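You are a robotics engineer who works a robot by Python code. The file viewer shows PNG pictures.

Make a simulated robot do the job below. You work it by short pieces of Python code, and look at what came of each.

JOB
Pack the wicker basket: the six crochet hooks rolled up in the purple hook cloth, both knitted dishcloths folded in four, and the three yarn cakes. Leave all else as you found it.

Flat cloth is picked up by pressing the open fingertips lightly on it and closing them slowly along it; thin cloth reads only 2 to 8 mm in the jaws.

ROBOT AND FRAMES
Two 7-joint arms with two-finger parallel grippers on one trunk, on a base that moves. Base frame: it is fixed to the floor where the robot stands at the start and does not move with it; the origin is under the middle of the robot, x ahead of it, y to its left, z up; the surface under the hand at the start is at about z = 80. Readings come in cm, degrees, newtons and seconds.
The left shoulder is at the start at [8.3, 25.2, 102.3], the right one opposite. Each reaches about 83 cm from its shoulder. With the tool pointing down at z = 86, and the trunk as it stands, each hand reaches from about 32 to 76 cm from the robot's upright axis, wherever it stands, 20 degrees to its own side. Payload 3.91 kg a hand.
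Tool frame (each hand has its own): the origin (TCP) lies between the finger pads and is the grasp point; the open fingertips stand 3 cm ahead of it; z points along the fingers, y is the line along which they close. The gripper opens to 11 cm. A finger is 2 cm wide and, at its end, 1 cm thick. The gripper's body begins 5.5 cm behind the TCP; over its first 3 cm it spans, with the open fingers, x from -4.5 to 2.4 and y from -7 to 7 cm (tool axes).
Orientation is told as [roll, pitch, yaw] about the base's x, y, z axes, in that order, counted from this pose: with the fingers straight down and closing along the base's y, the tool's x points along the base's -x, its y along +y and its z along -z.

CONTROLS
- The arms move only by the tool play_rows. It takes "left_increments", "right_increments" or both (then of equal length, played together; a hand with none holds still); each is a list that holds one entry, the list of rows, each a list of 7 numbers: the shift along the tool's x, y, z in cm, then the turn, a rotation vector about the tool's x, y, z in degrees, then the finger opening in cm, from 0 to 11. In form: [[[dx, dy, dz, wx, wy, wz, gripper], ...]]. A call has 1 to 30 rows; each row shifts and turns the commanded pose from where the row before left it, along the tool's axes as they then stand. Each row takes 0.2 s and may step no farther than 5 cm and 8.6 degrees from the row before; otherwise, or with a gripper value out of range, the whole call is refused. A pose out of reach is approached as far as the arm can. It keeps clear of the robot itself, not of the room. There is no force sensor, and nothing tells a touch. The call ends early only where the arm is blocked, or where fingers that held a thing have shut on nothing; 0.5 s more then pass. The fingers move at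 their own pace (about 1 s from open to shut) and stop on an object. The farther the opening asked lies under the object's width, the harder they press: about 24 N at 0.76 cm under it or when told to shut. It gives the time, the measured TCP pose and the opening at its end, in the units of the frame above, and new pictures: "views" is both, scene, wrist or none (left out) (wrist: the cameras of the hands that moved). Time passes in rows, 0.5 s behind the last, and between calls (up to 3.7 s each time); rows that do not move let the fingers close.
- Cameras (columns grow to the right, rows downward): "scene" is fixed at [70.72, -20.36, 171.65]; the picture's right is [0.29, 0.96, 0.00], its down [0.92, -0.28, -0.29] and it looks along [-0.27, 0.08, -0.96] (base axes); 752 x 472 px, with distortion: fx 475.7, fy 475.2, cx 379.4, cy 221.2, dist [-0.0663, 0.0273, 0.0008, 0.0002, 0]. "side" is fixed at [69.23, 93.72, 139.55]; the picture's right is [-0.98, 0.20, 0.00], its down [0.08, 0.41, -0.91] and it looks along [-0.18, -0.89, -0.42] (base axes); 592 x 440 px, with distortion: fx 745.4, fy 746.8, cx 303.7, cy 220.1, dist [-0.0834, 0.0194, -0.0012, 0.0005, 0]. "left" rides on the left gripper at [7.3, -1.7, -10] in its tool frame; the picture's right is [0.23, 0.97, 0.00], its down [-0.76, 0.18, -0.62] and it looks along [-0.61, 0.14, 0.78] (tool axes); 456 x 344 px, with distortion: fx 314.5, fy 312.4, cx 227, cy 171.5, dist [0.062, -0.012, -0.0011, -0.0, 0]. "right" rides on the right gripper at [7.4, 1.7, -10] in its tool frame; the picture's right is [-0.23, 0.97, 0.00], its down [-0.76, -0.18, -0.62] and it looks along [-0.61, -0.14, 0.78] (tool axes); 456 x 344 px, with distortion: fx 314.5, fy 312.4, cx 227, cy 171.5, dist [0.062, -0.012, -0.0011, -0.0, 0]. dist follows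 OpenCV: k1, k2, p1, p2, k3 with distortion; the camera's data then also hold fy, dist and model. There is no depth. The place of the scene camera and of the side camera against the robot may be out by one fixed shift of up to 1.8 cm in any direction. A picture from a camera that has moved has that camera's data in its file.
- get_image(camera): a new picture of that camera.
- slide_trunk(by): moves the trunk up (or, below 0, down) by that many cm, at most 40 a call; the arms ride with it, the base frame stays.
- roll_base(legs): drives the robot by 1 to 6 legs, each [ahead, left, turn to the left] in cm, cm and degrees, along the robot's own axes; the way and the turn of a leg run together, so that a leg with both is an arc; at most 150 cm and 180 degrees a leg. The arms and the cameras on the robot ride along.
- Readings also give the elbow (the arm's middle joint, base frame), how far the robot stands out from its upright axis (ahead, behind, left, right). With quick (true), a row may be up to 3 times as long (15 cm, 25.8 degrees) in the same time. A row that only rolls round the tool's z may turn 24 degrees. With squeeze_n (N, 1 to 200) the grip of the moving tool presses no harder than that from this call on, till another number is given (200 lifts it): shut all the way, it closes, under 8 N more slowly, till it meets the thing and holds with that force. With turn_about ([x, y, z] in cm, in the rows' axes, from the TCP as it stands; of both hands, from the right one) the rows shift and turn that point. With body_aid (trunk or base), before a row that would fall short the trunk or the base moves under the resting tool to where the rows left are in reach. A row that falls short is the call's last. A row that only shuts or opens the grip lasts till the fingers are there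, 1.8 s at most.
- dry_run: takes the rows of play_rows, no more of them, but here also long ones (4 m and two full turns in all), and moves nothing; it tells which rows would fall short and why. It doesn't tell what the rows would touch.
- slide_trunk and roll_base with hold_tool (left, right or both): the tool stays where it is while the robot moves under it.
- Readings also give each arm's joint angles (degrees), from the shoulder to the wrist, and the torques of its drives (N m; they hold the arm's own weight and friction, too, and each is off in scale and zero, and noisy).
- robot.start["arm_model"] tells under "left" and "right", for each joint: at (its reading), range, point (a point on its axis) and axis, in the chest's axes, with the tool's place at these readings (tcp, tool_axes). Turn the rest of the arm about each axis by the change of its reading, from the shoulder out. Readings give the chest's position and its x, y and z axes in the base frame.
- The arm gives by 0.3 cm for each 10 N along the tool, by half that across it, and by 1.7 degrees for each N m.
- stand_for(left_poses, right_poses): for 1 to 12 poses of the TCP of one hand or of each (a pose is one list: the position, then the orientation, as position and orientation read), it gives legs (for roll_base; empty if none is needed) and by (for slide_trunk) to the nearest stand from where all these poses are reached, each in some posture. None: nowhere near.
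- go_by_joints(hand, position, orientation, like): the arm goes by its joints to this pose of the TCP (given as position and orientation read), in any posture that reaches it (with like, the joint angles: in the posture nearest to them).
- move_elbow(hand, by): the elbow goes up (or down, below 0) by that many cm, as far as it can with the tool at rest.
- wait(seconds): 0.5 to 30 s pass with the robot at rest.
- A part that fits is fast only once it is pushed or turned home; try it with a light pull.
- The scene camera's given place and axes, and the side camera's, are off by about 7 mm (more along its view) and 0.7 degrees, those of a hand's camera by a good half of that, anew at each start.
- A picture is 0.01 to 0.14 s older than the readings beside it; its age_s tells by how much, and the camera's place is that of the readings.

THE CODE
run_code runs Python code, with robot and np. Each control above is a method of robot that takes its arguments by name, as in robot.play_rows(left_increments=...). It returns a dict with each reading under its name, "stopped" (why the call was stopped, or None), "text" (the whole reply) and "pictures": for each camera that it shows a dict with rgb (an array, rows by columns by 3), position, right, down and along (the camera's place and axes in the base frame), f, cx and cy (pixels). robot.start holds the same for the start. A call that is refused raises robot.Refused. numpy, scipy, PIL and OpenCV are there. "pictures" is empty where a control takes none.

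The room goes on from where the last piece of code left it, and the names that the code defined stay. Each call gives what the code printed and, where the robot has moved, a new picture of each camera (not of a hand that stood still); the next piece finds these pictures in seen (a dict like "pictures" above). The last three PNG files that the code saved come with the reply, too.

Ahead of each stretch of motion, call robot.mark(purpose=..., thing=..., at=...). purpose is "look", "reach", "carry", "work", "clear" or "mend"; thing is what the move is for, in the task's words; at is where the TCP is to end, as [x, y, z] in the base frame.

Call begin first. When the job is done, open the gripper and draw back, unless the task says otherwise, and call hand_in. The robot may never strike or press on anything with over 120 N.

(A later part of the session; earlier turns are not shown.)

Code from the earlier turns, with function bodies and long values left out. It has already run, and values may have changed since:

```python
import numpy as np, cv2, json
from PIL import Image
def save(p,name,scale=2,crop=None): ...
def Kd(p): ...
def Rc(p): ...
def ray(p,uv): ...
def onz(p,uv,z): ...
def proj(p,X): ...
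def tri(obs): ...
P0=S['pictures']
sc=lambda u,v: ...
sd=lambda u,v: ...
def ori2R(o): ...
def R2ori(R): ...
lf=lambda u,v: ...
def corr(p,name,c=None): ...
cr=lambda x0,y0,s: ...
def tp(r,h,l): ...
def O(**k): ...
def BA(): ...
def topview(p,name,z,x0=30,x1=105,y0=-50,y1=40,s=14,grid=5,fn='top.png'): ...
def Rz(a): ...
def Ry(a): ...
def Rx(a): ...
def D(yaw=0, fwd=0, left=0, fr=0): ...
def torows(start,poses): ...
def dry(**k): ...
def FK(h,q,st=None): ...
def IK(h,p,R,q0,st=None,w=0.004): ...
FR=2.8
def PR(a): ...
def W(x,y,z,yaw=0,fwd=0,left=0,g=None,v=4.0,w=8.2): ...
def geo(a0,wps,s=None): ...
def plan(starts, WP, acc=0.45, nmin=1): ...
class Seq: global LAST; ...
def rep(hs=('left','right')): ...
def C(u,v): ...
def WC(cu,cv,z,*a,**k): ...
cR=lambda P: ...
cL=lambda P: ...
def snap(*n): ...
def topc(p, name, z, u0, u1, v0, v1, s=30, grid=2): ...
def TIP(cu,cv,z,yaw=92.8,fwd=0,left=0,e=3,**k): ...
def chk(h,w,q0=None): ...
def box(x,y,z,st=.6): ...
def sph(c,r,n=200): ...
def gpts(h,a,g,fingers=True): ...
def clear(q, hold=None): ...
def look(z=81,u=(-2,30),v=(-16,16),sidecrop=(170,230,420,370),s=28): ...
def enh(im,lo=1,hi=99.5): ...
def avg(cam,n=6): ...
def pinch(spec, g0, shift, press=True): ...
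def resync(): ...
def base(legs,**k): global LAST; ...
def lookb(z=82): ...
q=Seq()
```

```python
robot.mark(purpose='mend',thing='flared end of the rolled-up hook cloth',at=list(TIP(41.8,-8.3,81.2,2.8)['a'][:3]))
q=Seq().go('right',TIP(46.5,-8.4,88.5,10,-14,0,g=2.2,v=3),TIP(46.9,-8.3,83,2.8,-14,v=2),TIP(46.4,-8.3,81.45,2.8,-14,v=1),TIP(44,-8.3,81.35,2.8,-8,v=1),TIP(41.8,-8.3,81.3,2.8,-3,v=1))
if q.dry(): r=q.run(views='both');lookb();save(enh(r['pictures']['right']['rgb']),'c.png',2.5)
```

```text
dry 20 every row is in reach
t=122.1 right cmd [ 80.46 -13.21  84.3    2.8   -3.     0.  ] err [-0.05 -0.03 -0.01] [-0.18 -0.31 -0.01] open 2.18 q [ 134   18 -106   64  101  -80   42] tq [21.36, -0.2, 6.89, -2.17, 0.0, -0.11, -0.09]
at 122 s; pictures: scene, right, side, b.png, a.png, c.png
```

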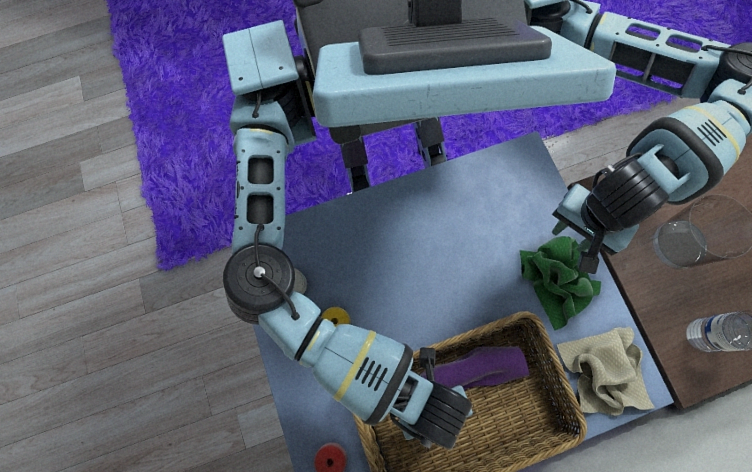

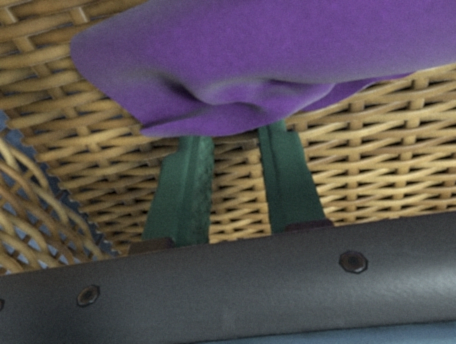

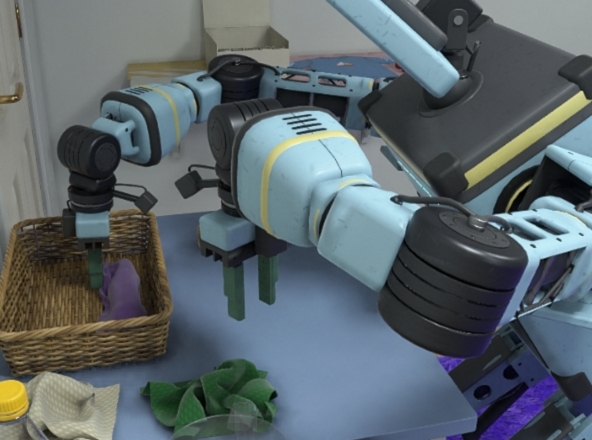

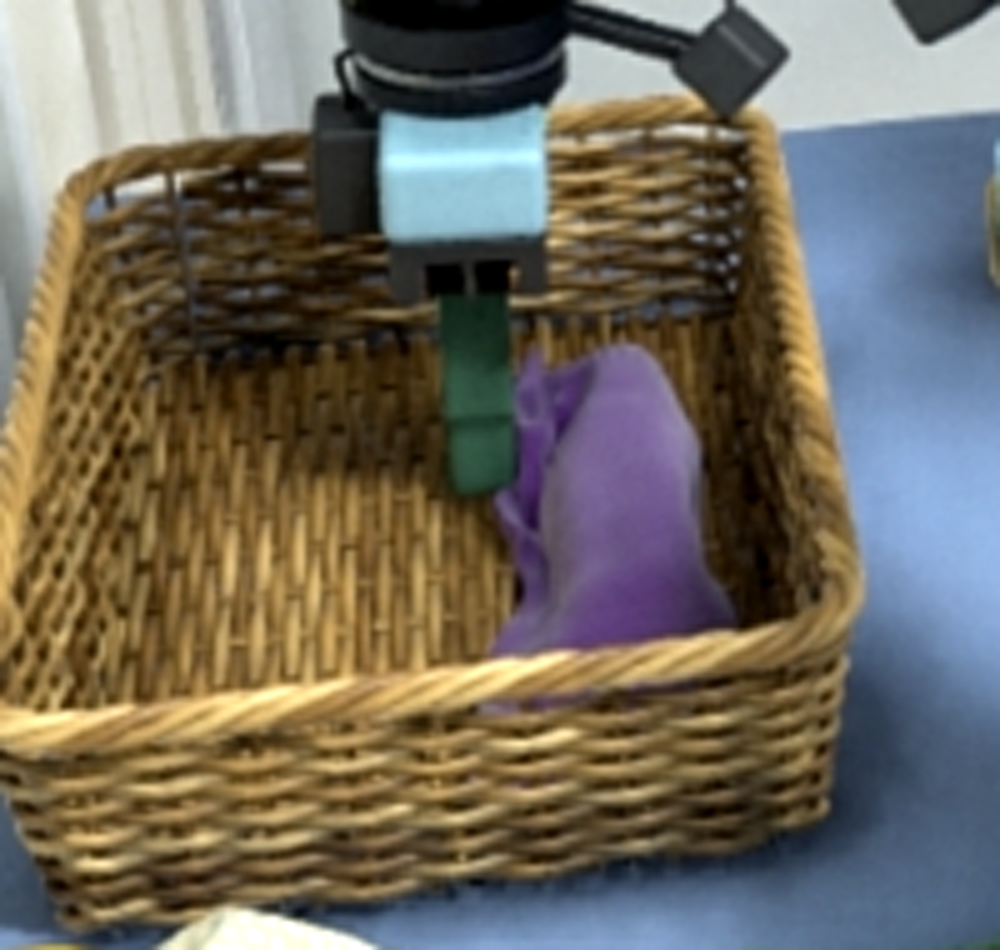

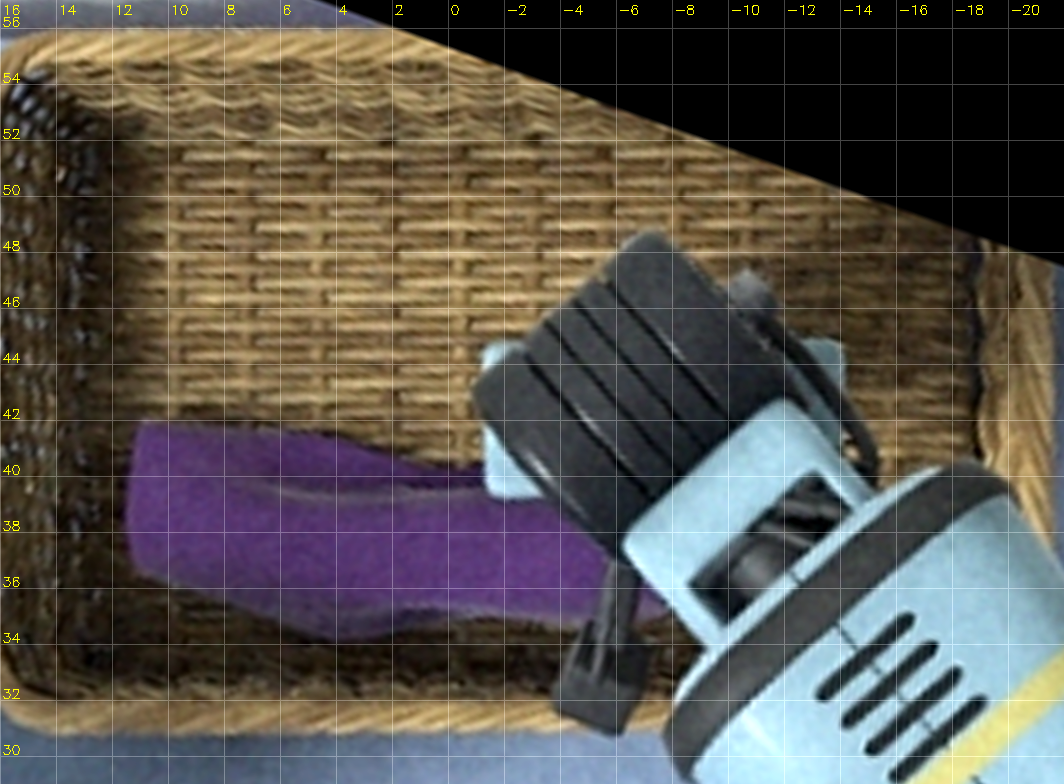

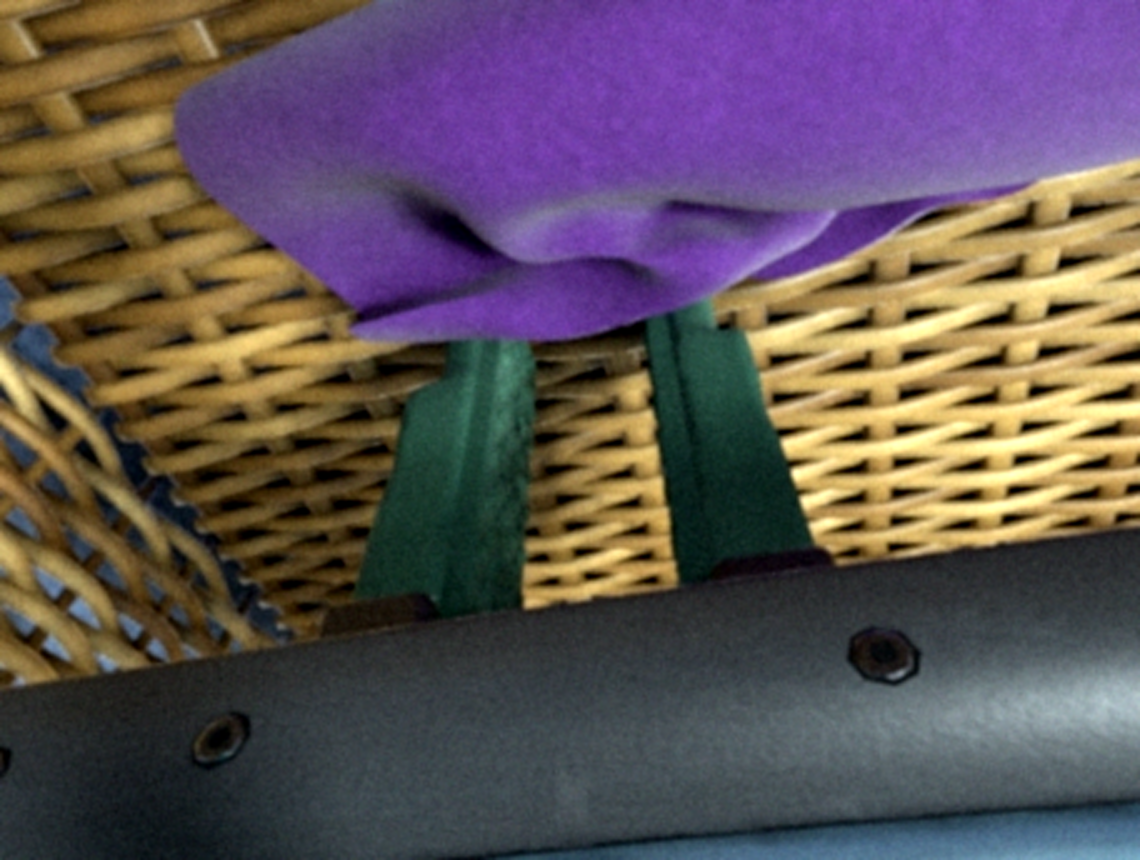

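```python
q=Seq().go('right',TIP(41.3,-8.3,82.3,2.8,-2,v=1),TIP(41.0,-8.3,84.3,2.8,0,v=1.2),TIP(39.8,-8.3,86.3,2.8,0,v=1.5),TIP(37,-7,91.5,2.8,0,v=3),W(57,-9,93,2.8,g=3))
clear(q)
if q.dry(): r=q.run(views='both');lookb();
G=avg('scene',4)
a=enh(topview(G,'scene',81,52,96,8,34,s=26,grid=2,fn=None));Image.fromarray(a).save('c.png')
```

```text
hands apart min 13.8 at row 10; lowest left 92.9 right 81.9
dry 13 every row is in reach
t=126.1 right cmd [57.  -9.  93.   2.8  0.   0. ] err [-0.04 -0.03  0.04] [-0.19 -0.21 -0.1 ] open 2.98 q [149  30 -99 116 110 -84  81] tq [14.48, -0.63, 7.09, -2.77, 0.07, -0.1, -0.16]
at 127 s; pictures: scene, right, side, b.png, a.png, c.png
```

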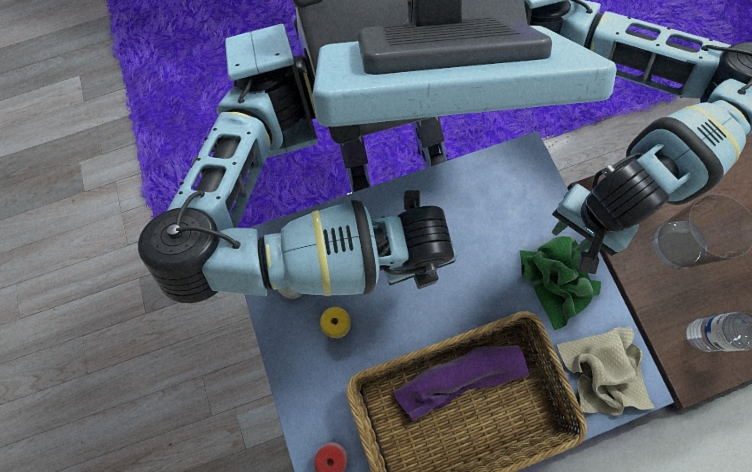

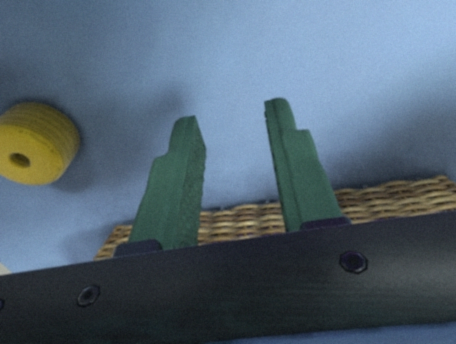

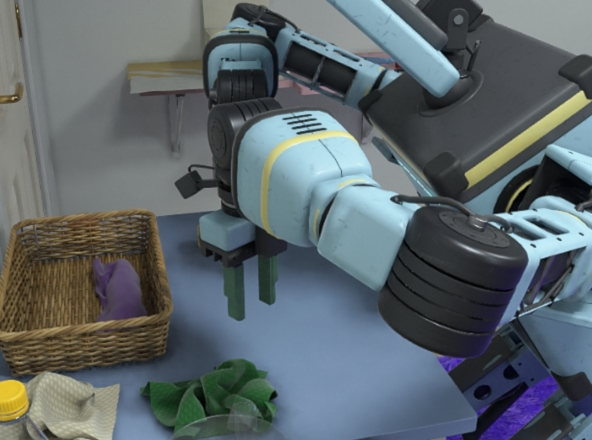

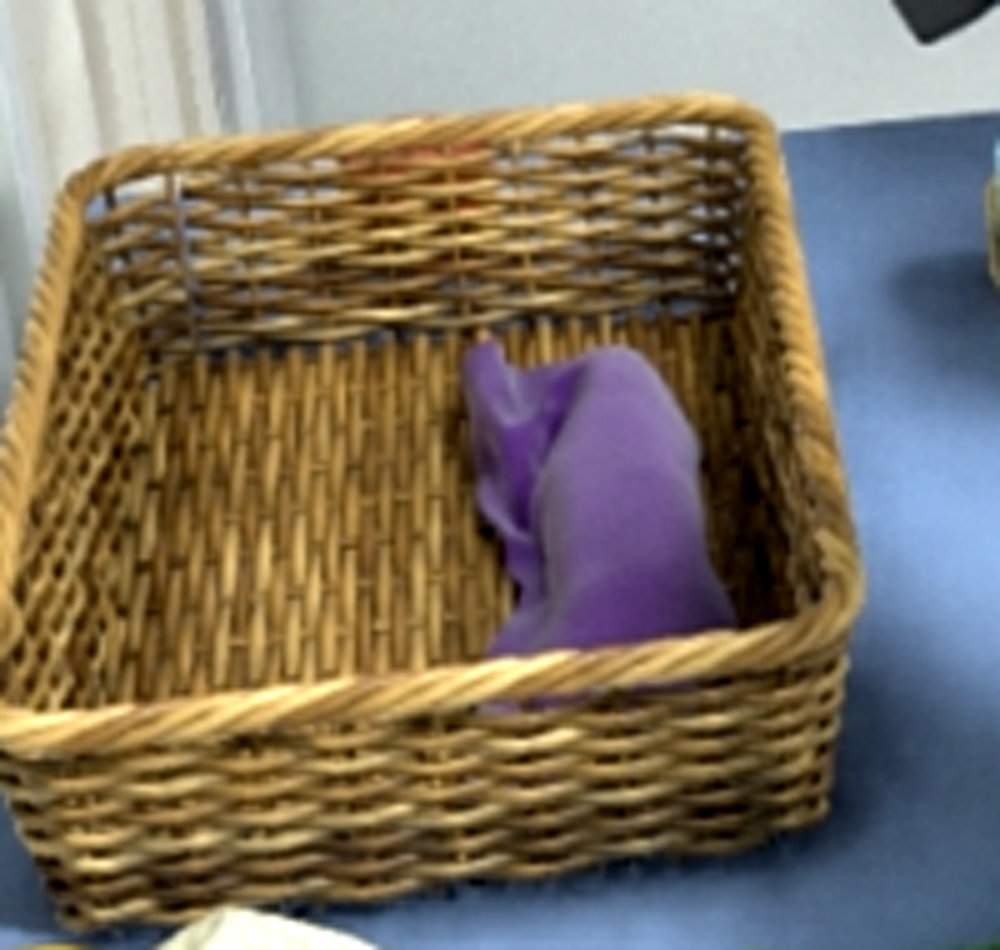

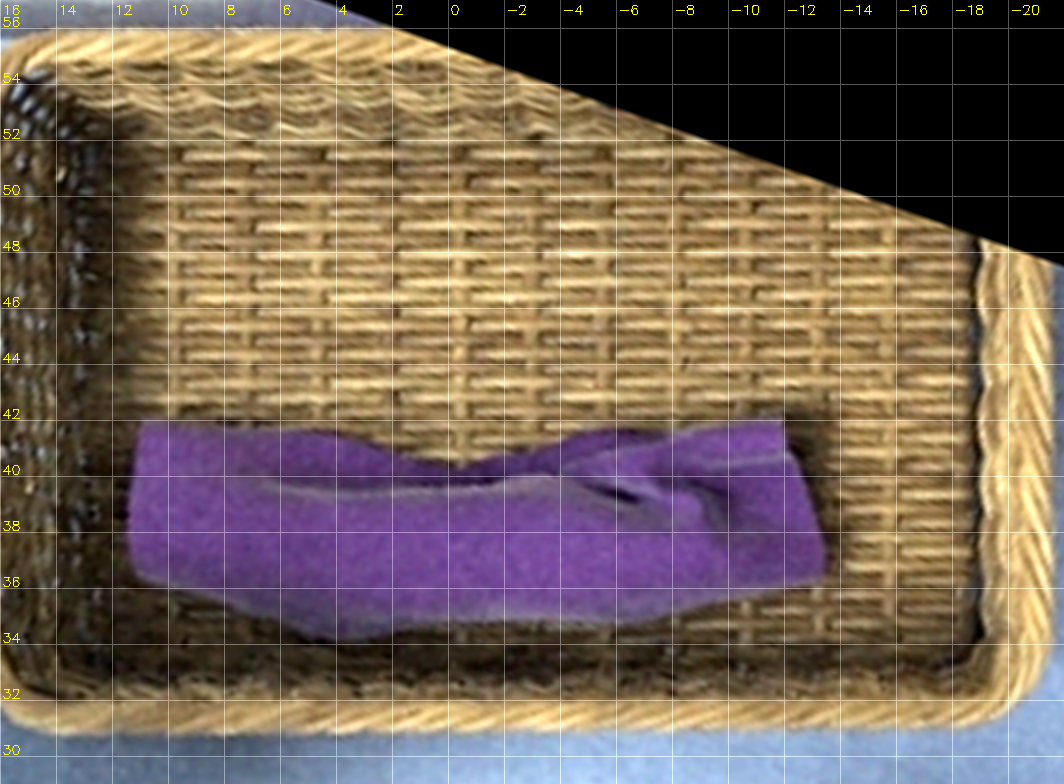

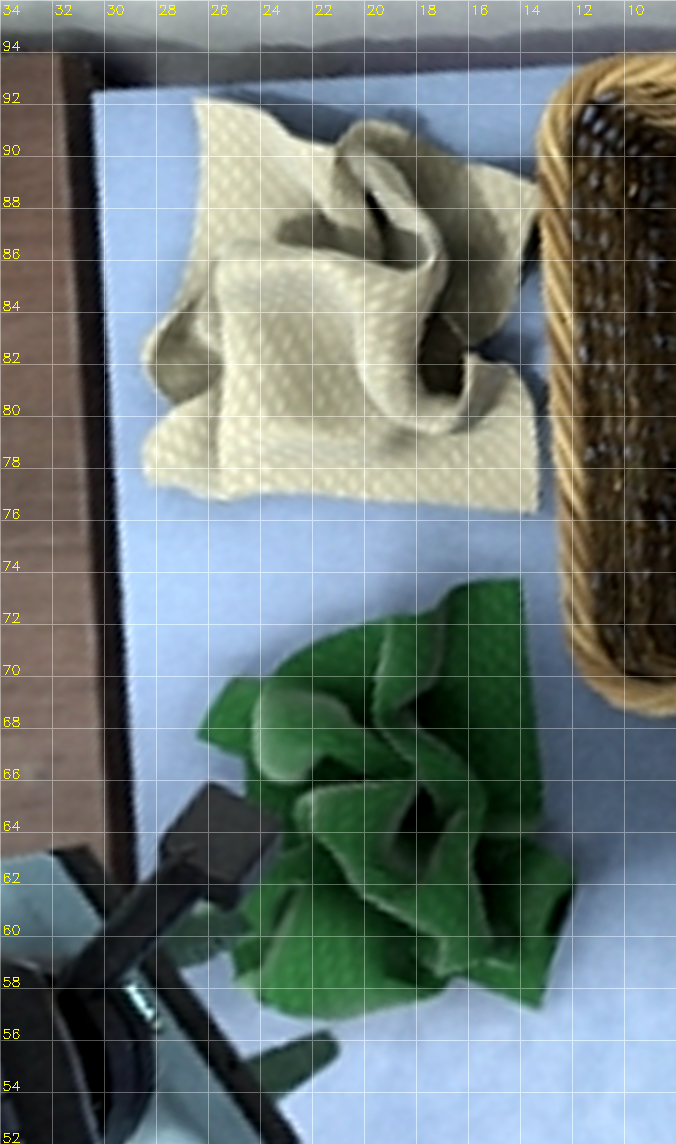

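```python
Sd=avg('side',12)
a=cv2.resize(Sd['rgb'][245:295,80:140],None,fx=10,fy=10,interpolation=cv2.INTER_CUBIC)
b=cv2.resize(P0['side']['rgb'][245:295,80:140],None,fx=10,fy=10,interpolation=cv2.INTER_CUBIC)
Image.fromarray(np.hstack([enh(a),enh(b)])).save('a.png')
save(enh(avg('left',4)['rgb'][0:130,50:320]),'b.png',5)
save(enh(Sd['rgb'][345:440,0:300]),'c.png',5)
```

```text
at 127 s; pictures: a.png, b.png, c.png
```

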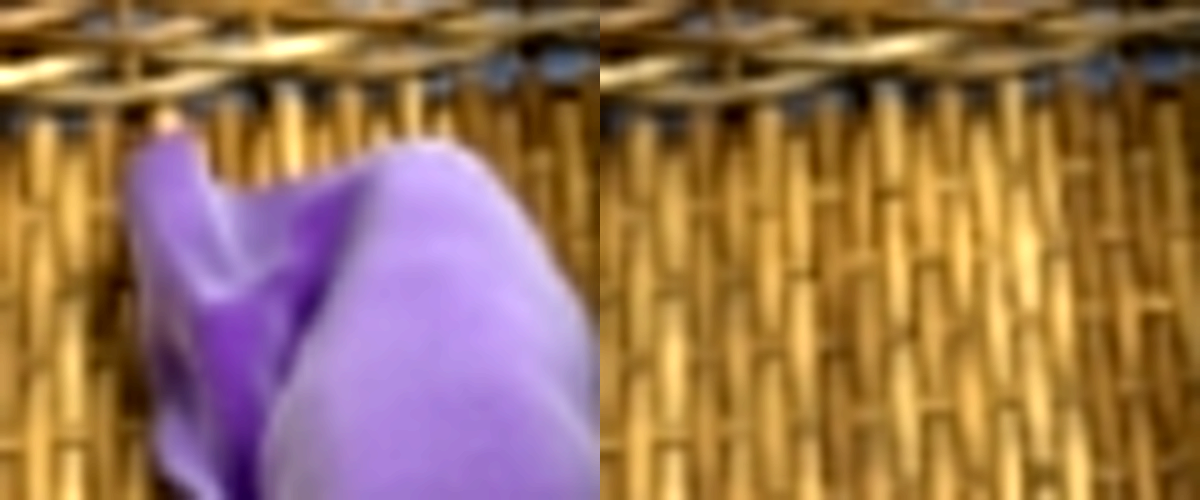

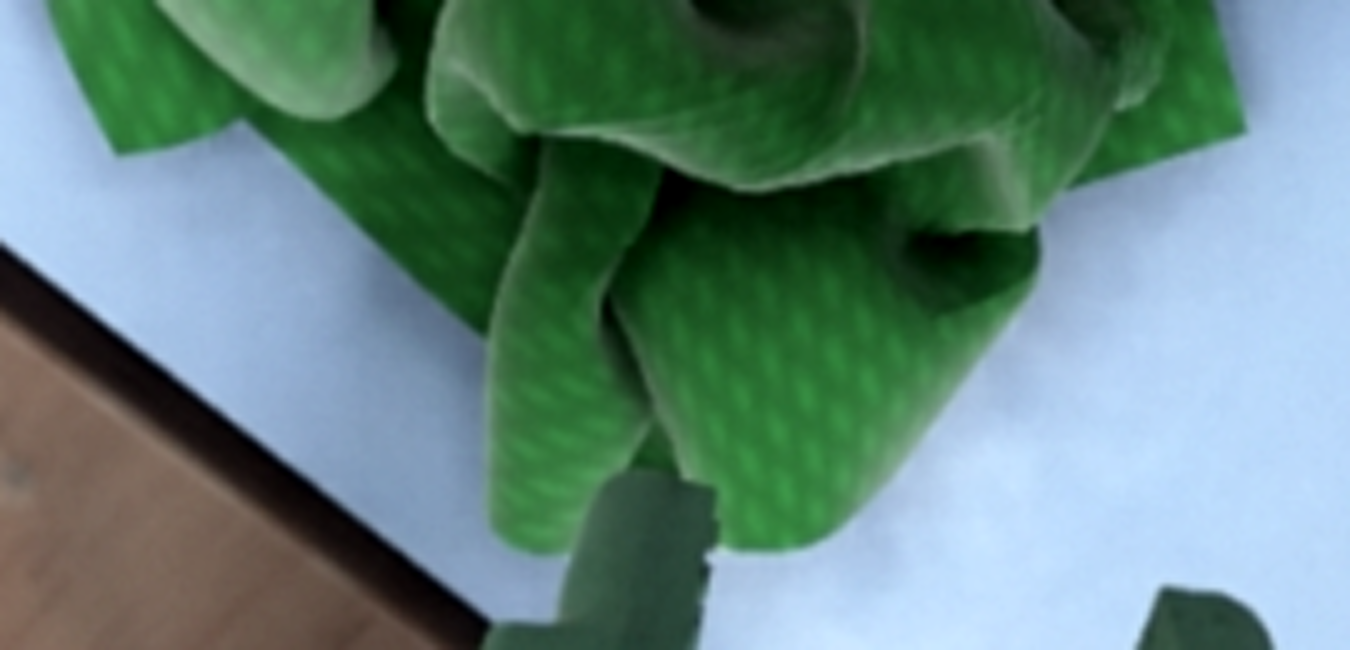

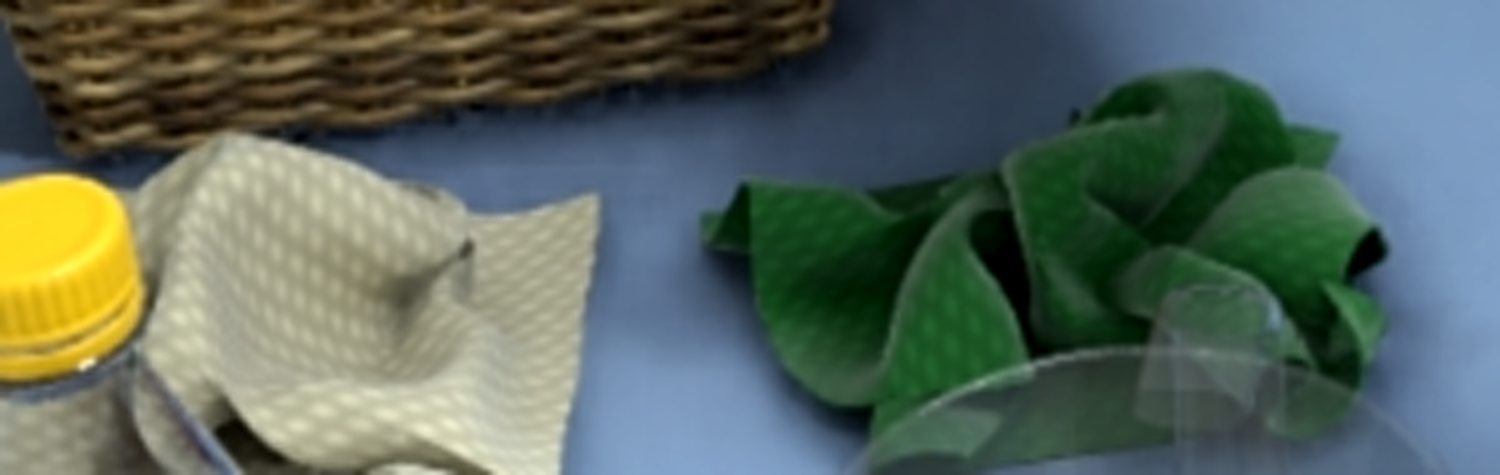

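```python
def T(x,y,z,yaw=0,fwd=0,left=0,e=3,**k):
    p=np.array([x,y,z])-D(yaw,fwd,left,FR)[:,2]*e
    return W(*p,yaw,fwd,left,**k)
robot.mark(purpose='reach',thing='two corners of the green dishcloth',at=[59.2,13.7,83.1])
q=Seq().both([T(69,16.5,91,85,g=3),T(71.6,15.3,86.5,75,v=2)],[T(58,8,90,50,g=2.7),T(59.0,13.4,86.5,70,v=2)])
clear(q)
if q.dry(): r=q.run(views='both')
pp=r['pictures']
a=topview(pp['left'],'left',80.25,66,78,9,23,s=50,grid=1,fn=None);b=topview(pp['right'],'right',80.25,54,66,8,22,s=50,grid=1,fn=None)
Image.fromarray(np.hstack([enh(a),enh(b)])).save('a.png')
save(enh(pp['left']['rgb'][0:250,60:400]),'b.png',3);save(enh(pp['right']['rgb'][0:250,60:400]),'c.png',3)
```

```text
hands apart min 0.7 at row 10; lowest left 86.5 right 86.5
dry 11 every row is in reach
t=129.9 left cmd [71.6 15.3 89.5 75.   0.   0. ] err [-0.12 -0.03  0.05] [ 0.12  0.07 -0.1 ] open 2.98 q [132  30 -90  88 -84  94 -47] tq [16.93, -0.63, 7.44, 0.03, 0.02, -0.29, 0.22]
t=129.9 right cmd [59.  13.4 89.5 70.   0.   0. ] err [-0.07 -0.03 -0.01] [-0.38 -0.18  0.2 ] open 2.67 q [137  -9 -94  79 103 -87  17] tq [15.8, 2.84, 7.66, -1.5, -0.12, 0.1, -0.12]
at 130 s; pictures: scene, right, left, side, a.png, b.png, c.png
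```

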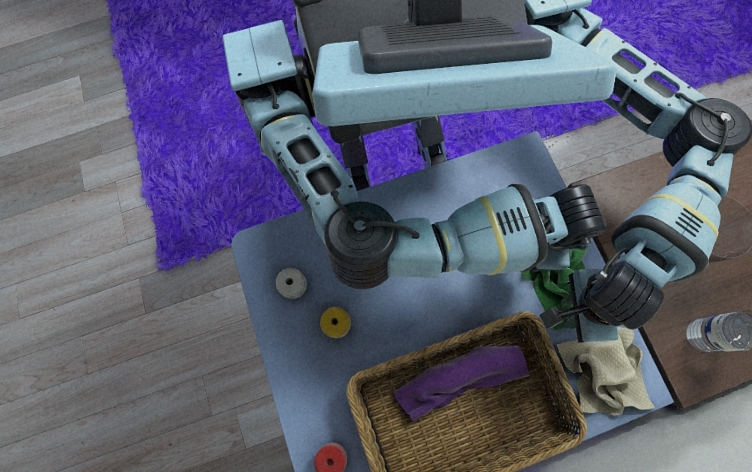

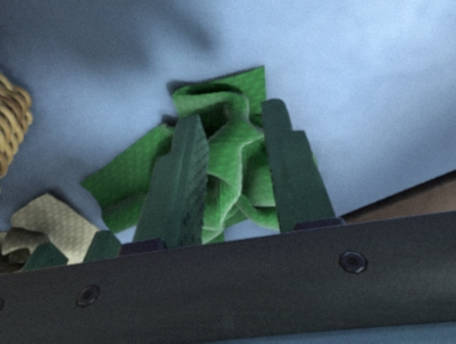

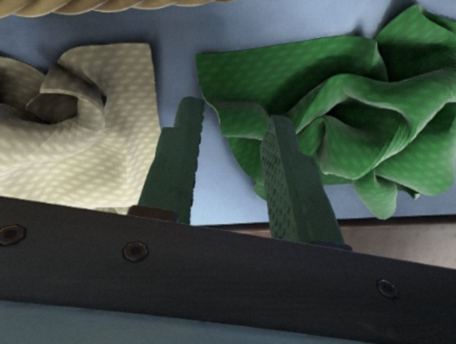

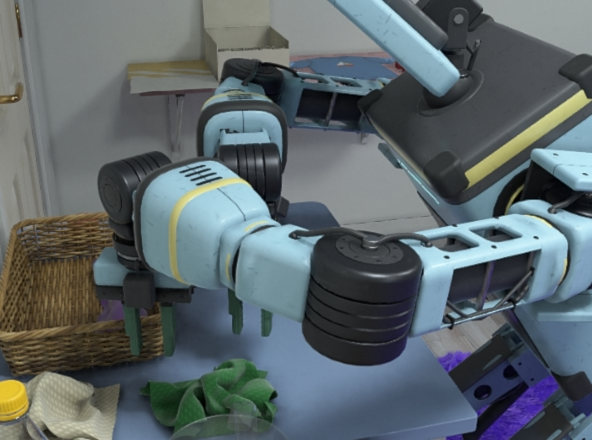

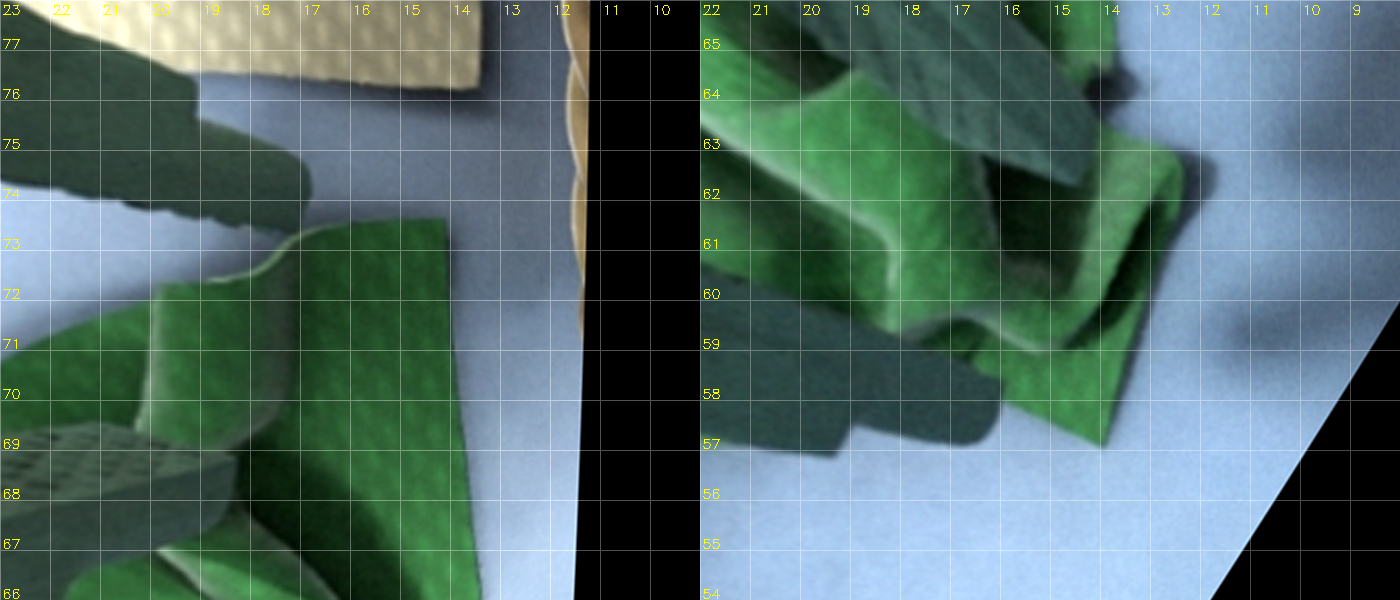

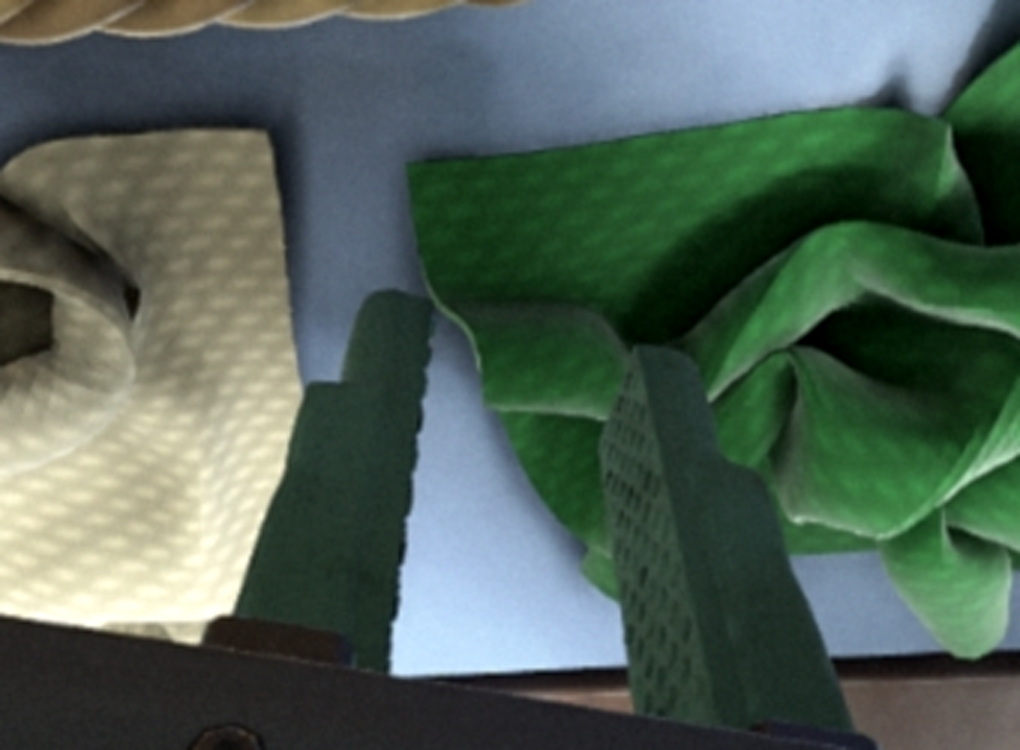

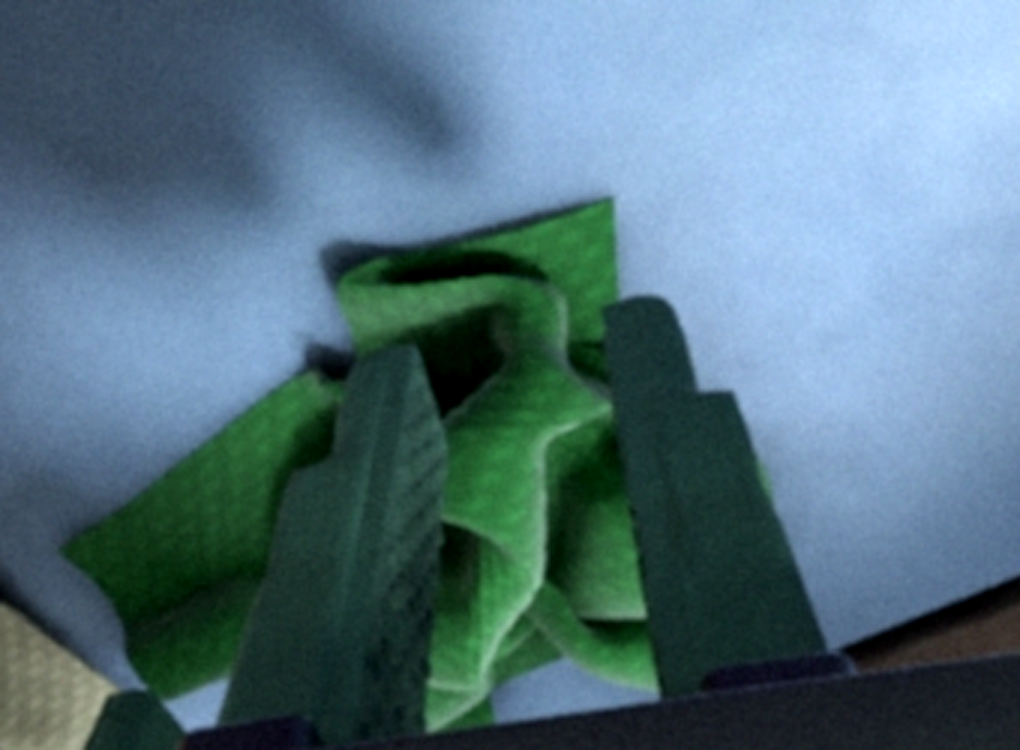

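```python
robot.mark(purpose='reach',thing='far corner of the green dishcloth',at=[71.3,15.05,83.1])
wl=T(71.3,15.1,80.1,85,v=.9)
q=Seq().both([T(71.4,15.1,82,84,v=2),wl],[T(56.8,12.6,85.8,72),T(56.6,12.6,85.5,72)])
clear(q)
if q.dry():
    r=q.run()
    r=pinch({'left':wl},3.0,{'left':[-1.0,0.08]}).run(squeeze_n=24,views='wrist')
    if r['left_opening']>0.1:
        robot.mark(purpose='work',thing='spread the green dishcloth',at=[74.5,14.5,91])
        q=Seq().go('left',T(71,15,83,85,v=1.5),T(74.5,14.3,88,88,v=1.8))
        if q.dry(): r=q.run(views='both')
p=snap('right','side','scene')
save(enh(p['right']['rgb'][0:260,0:400]),'a.png',3);save(enh(p['side']['rgb'][280:440,60:340]),'b.png',4.5)
```

```text
hands apart min 0.9 at row 1; lowest left 80.1 right 85.5
dry 6 every row is in reach
t=131.5 left cmd [71.3 15.1 83.1 85.   0.   0. ] err [-0.08 -0.01  0.19] [ 0.11  0.09 -0.2 ] open 2.98 q [127  31 -94  90 -88  87 -36] tq [14.91, -0.17, 6.43, 0.63, 0.17, -0.49, 0.25]
t=131.5 right cmd [56.6 12.6 88.5 72.   0.   0. ] err [-0.07 -0.08  0.02] [-0.06  0.13 -0.1 ] open 2.67 q [137  -7 -94  86 103 -85  20] tq [15.53, 1.85, 7.49, -2.09, -0.02, 0.07, -0.1]
t=133.6 left cmd [70.3  15.18 83.1  85.    0.    0.  ] err [ 0.02 -0.05  0.19] [-0.01 -0.1  -0.1 ] open 0.0 q [127  32 -94  93 -88  87 -35] tq [14.46, -1.19, 5.66, 0.96, 0.15, -0.26, 0.3]
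at 134 s; pictures: scene, right, left, side, a.png, b.png
```

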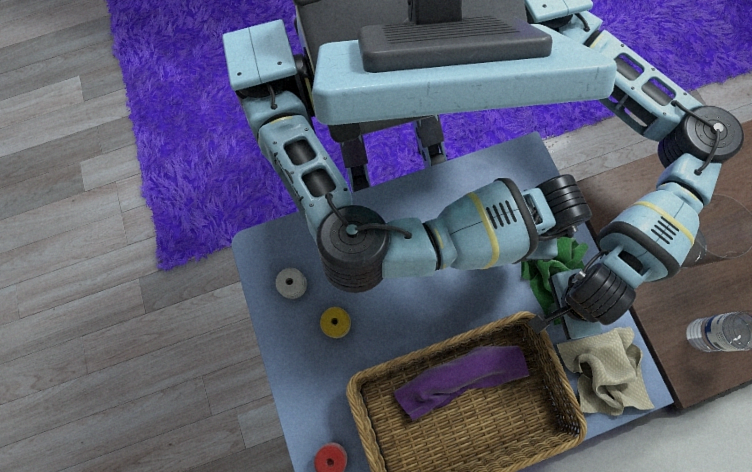

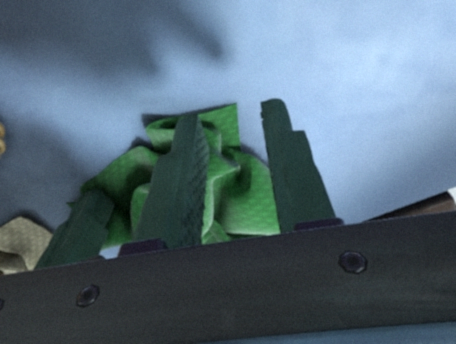

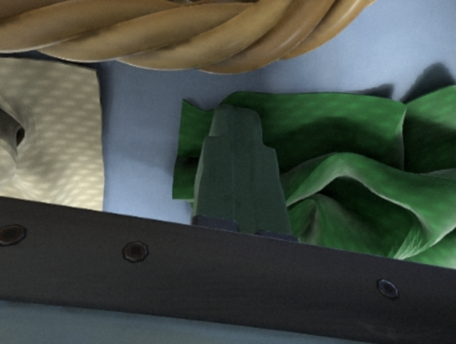

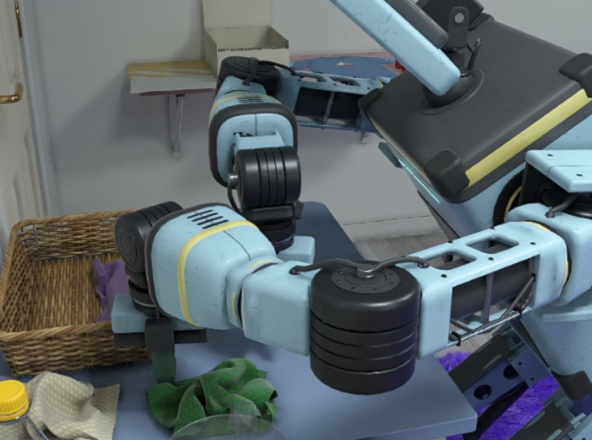

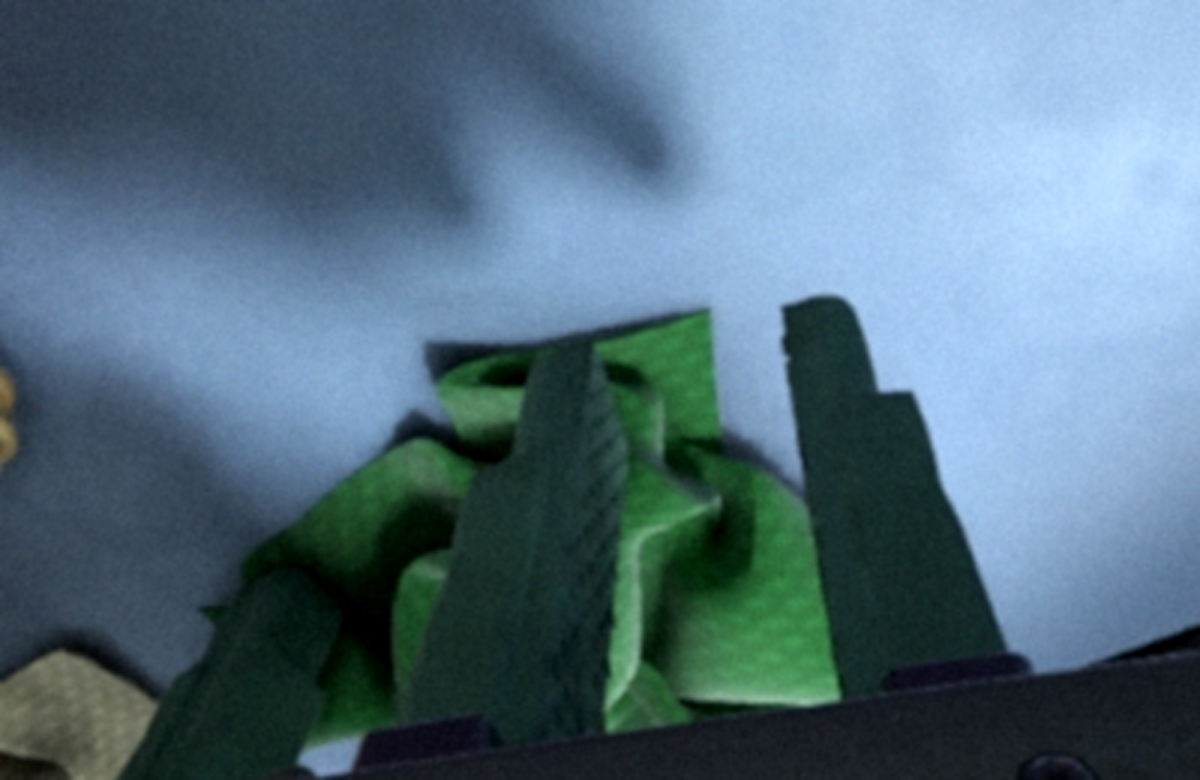

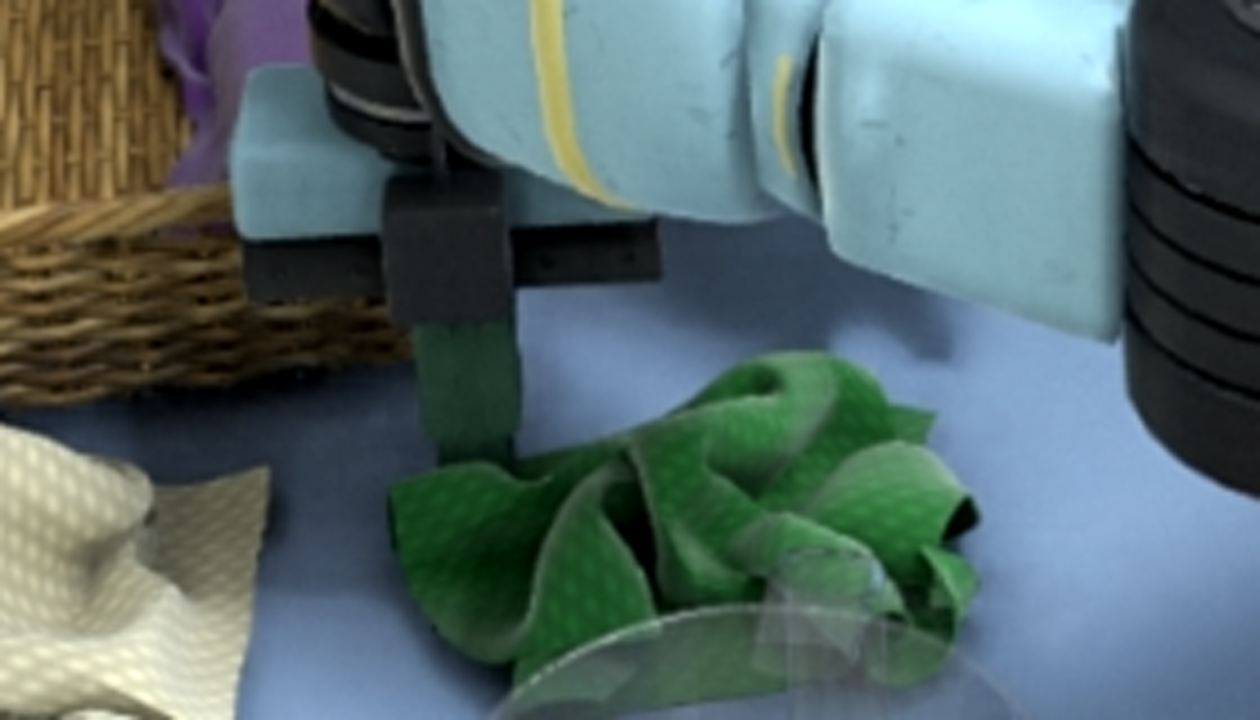

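```python
robot.mark(purpose='mend',thing='far corner of the green dishcloth',at=[71.4,15.0,83.0])
q=Seq().go('left',T(70.4,15.2,81.3,83,v=1),T(71.4,15.0,82.2,68,g=3.6,v=1.2))
clear(q)
if q.dry(): r=q.run(views='both')
pp=r['pictures']
a=topview(pp['left'],'left',80.25,65,77,9,23,s=60,grid=1,fn=None)
Image.fromarray(enh(a)).save('a.png')
```

```text
hands apart min 0.7 at row 0; lowest left 80.7 right 85.5
dry 5 every row is in reach
t=134.9 left cmd [71.4 15.  85.2 68.   0.   0. ] err [-0.09  0.04  0.08] [-0.13 -0.06  0.2 ] open 3.6 q [128  31 -92  90 -87  89 -53] tq [16.78, -1.09, 7.3, 0.53, 0.01, -0.37, 0.27]
at 135 s; pictures: scene, left, side, a.png
```

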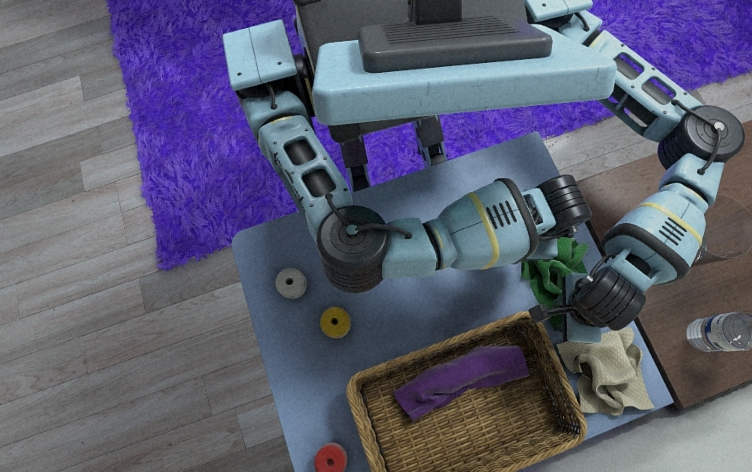

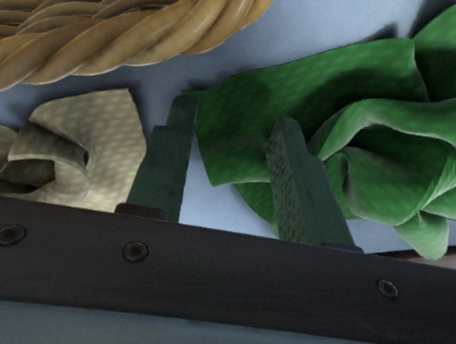

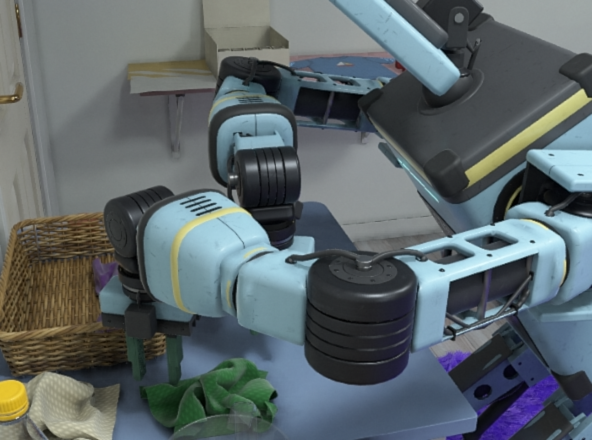

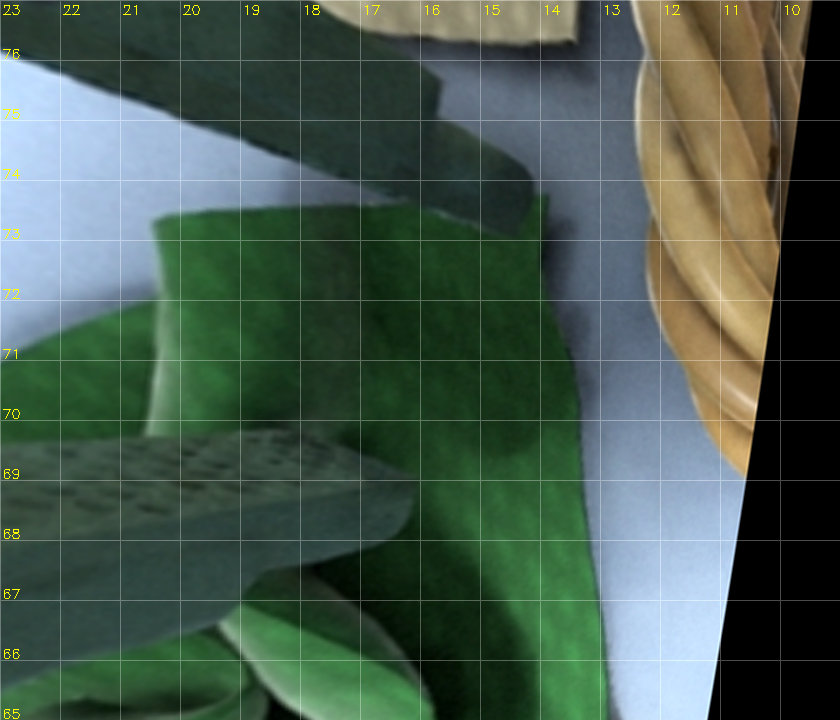

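```python
def dirv(a): return np.array([np.cos(np.radians(a)),np.sin(np.radians(a))])
wl=T(72.5,14.85,79.95,72,3,-.3,v=.8)
q=Seq().go('left',T(72.5,14.85,81.2,72,3,-.3,v=1),wl)
if q.dry():
    r=q.run()
    r=pinch({'left':wl},3.6,{'left':dirv(162)*1.5}).run(views='both')
save(enh(r['pictures']['left']['rgb'][40:240,120:340]),'a.png',4)
p=snap('right','side');save(enh(p['right']['rgb'][100:280,0:220]),'c.png',4);save(enh(p['side']['rgb'][320:440,90:250]),'b.png',6)
```

```text
dry 4 every row is in reach
t=136.1 left cmd [72.66 14.84 82.95 72.    3.   -0.3 ] err [-0.13 -0.    0.29] [-0.11 -0.29 -0.31] open 3.59 q [126  28 -93  84 -86  90 -53] tq [15.33, 0.46, 6.16, 0.2, -0.27, -0.41, 0.17]
t=138.2 left cmd [71.23 15.31 82.95 72.    3.   -0.3 ] err [-0.   -0.04  0.29] [0.2  0.03 0.19] open 1.22 q [126  30 -93  87 -86  90 -51] tq [15.0, -1.2, 6.11, 0.85, 0.24, -0.26, 0.21]
at 138 s; pictures: scene, left, side, a.png, c.png, b.png
```

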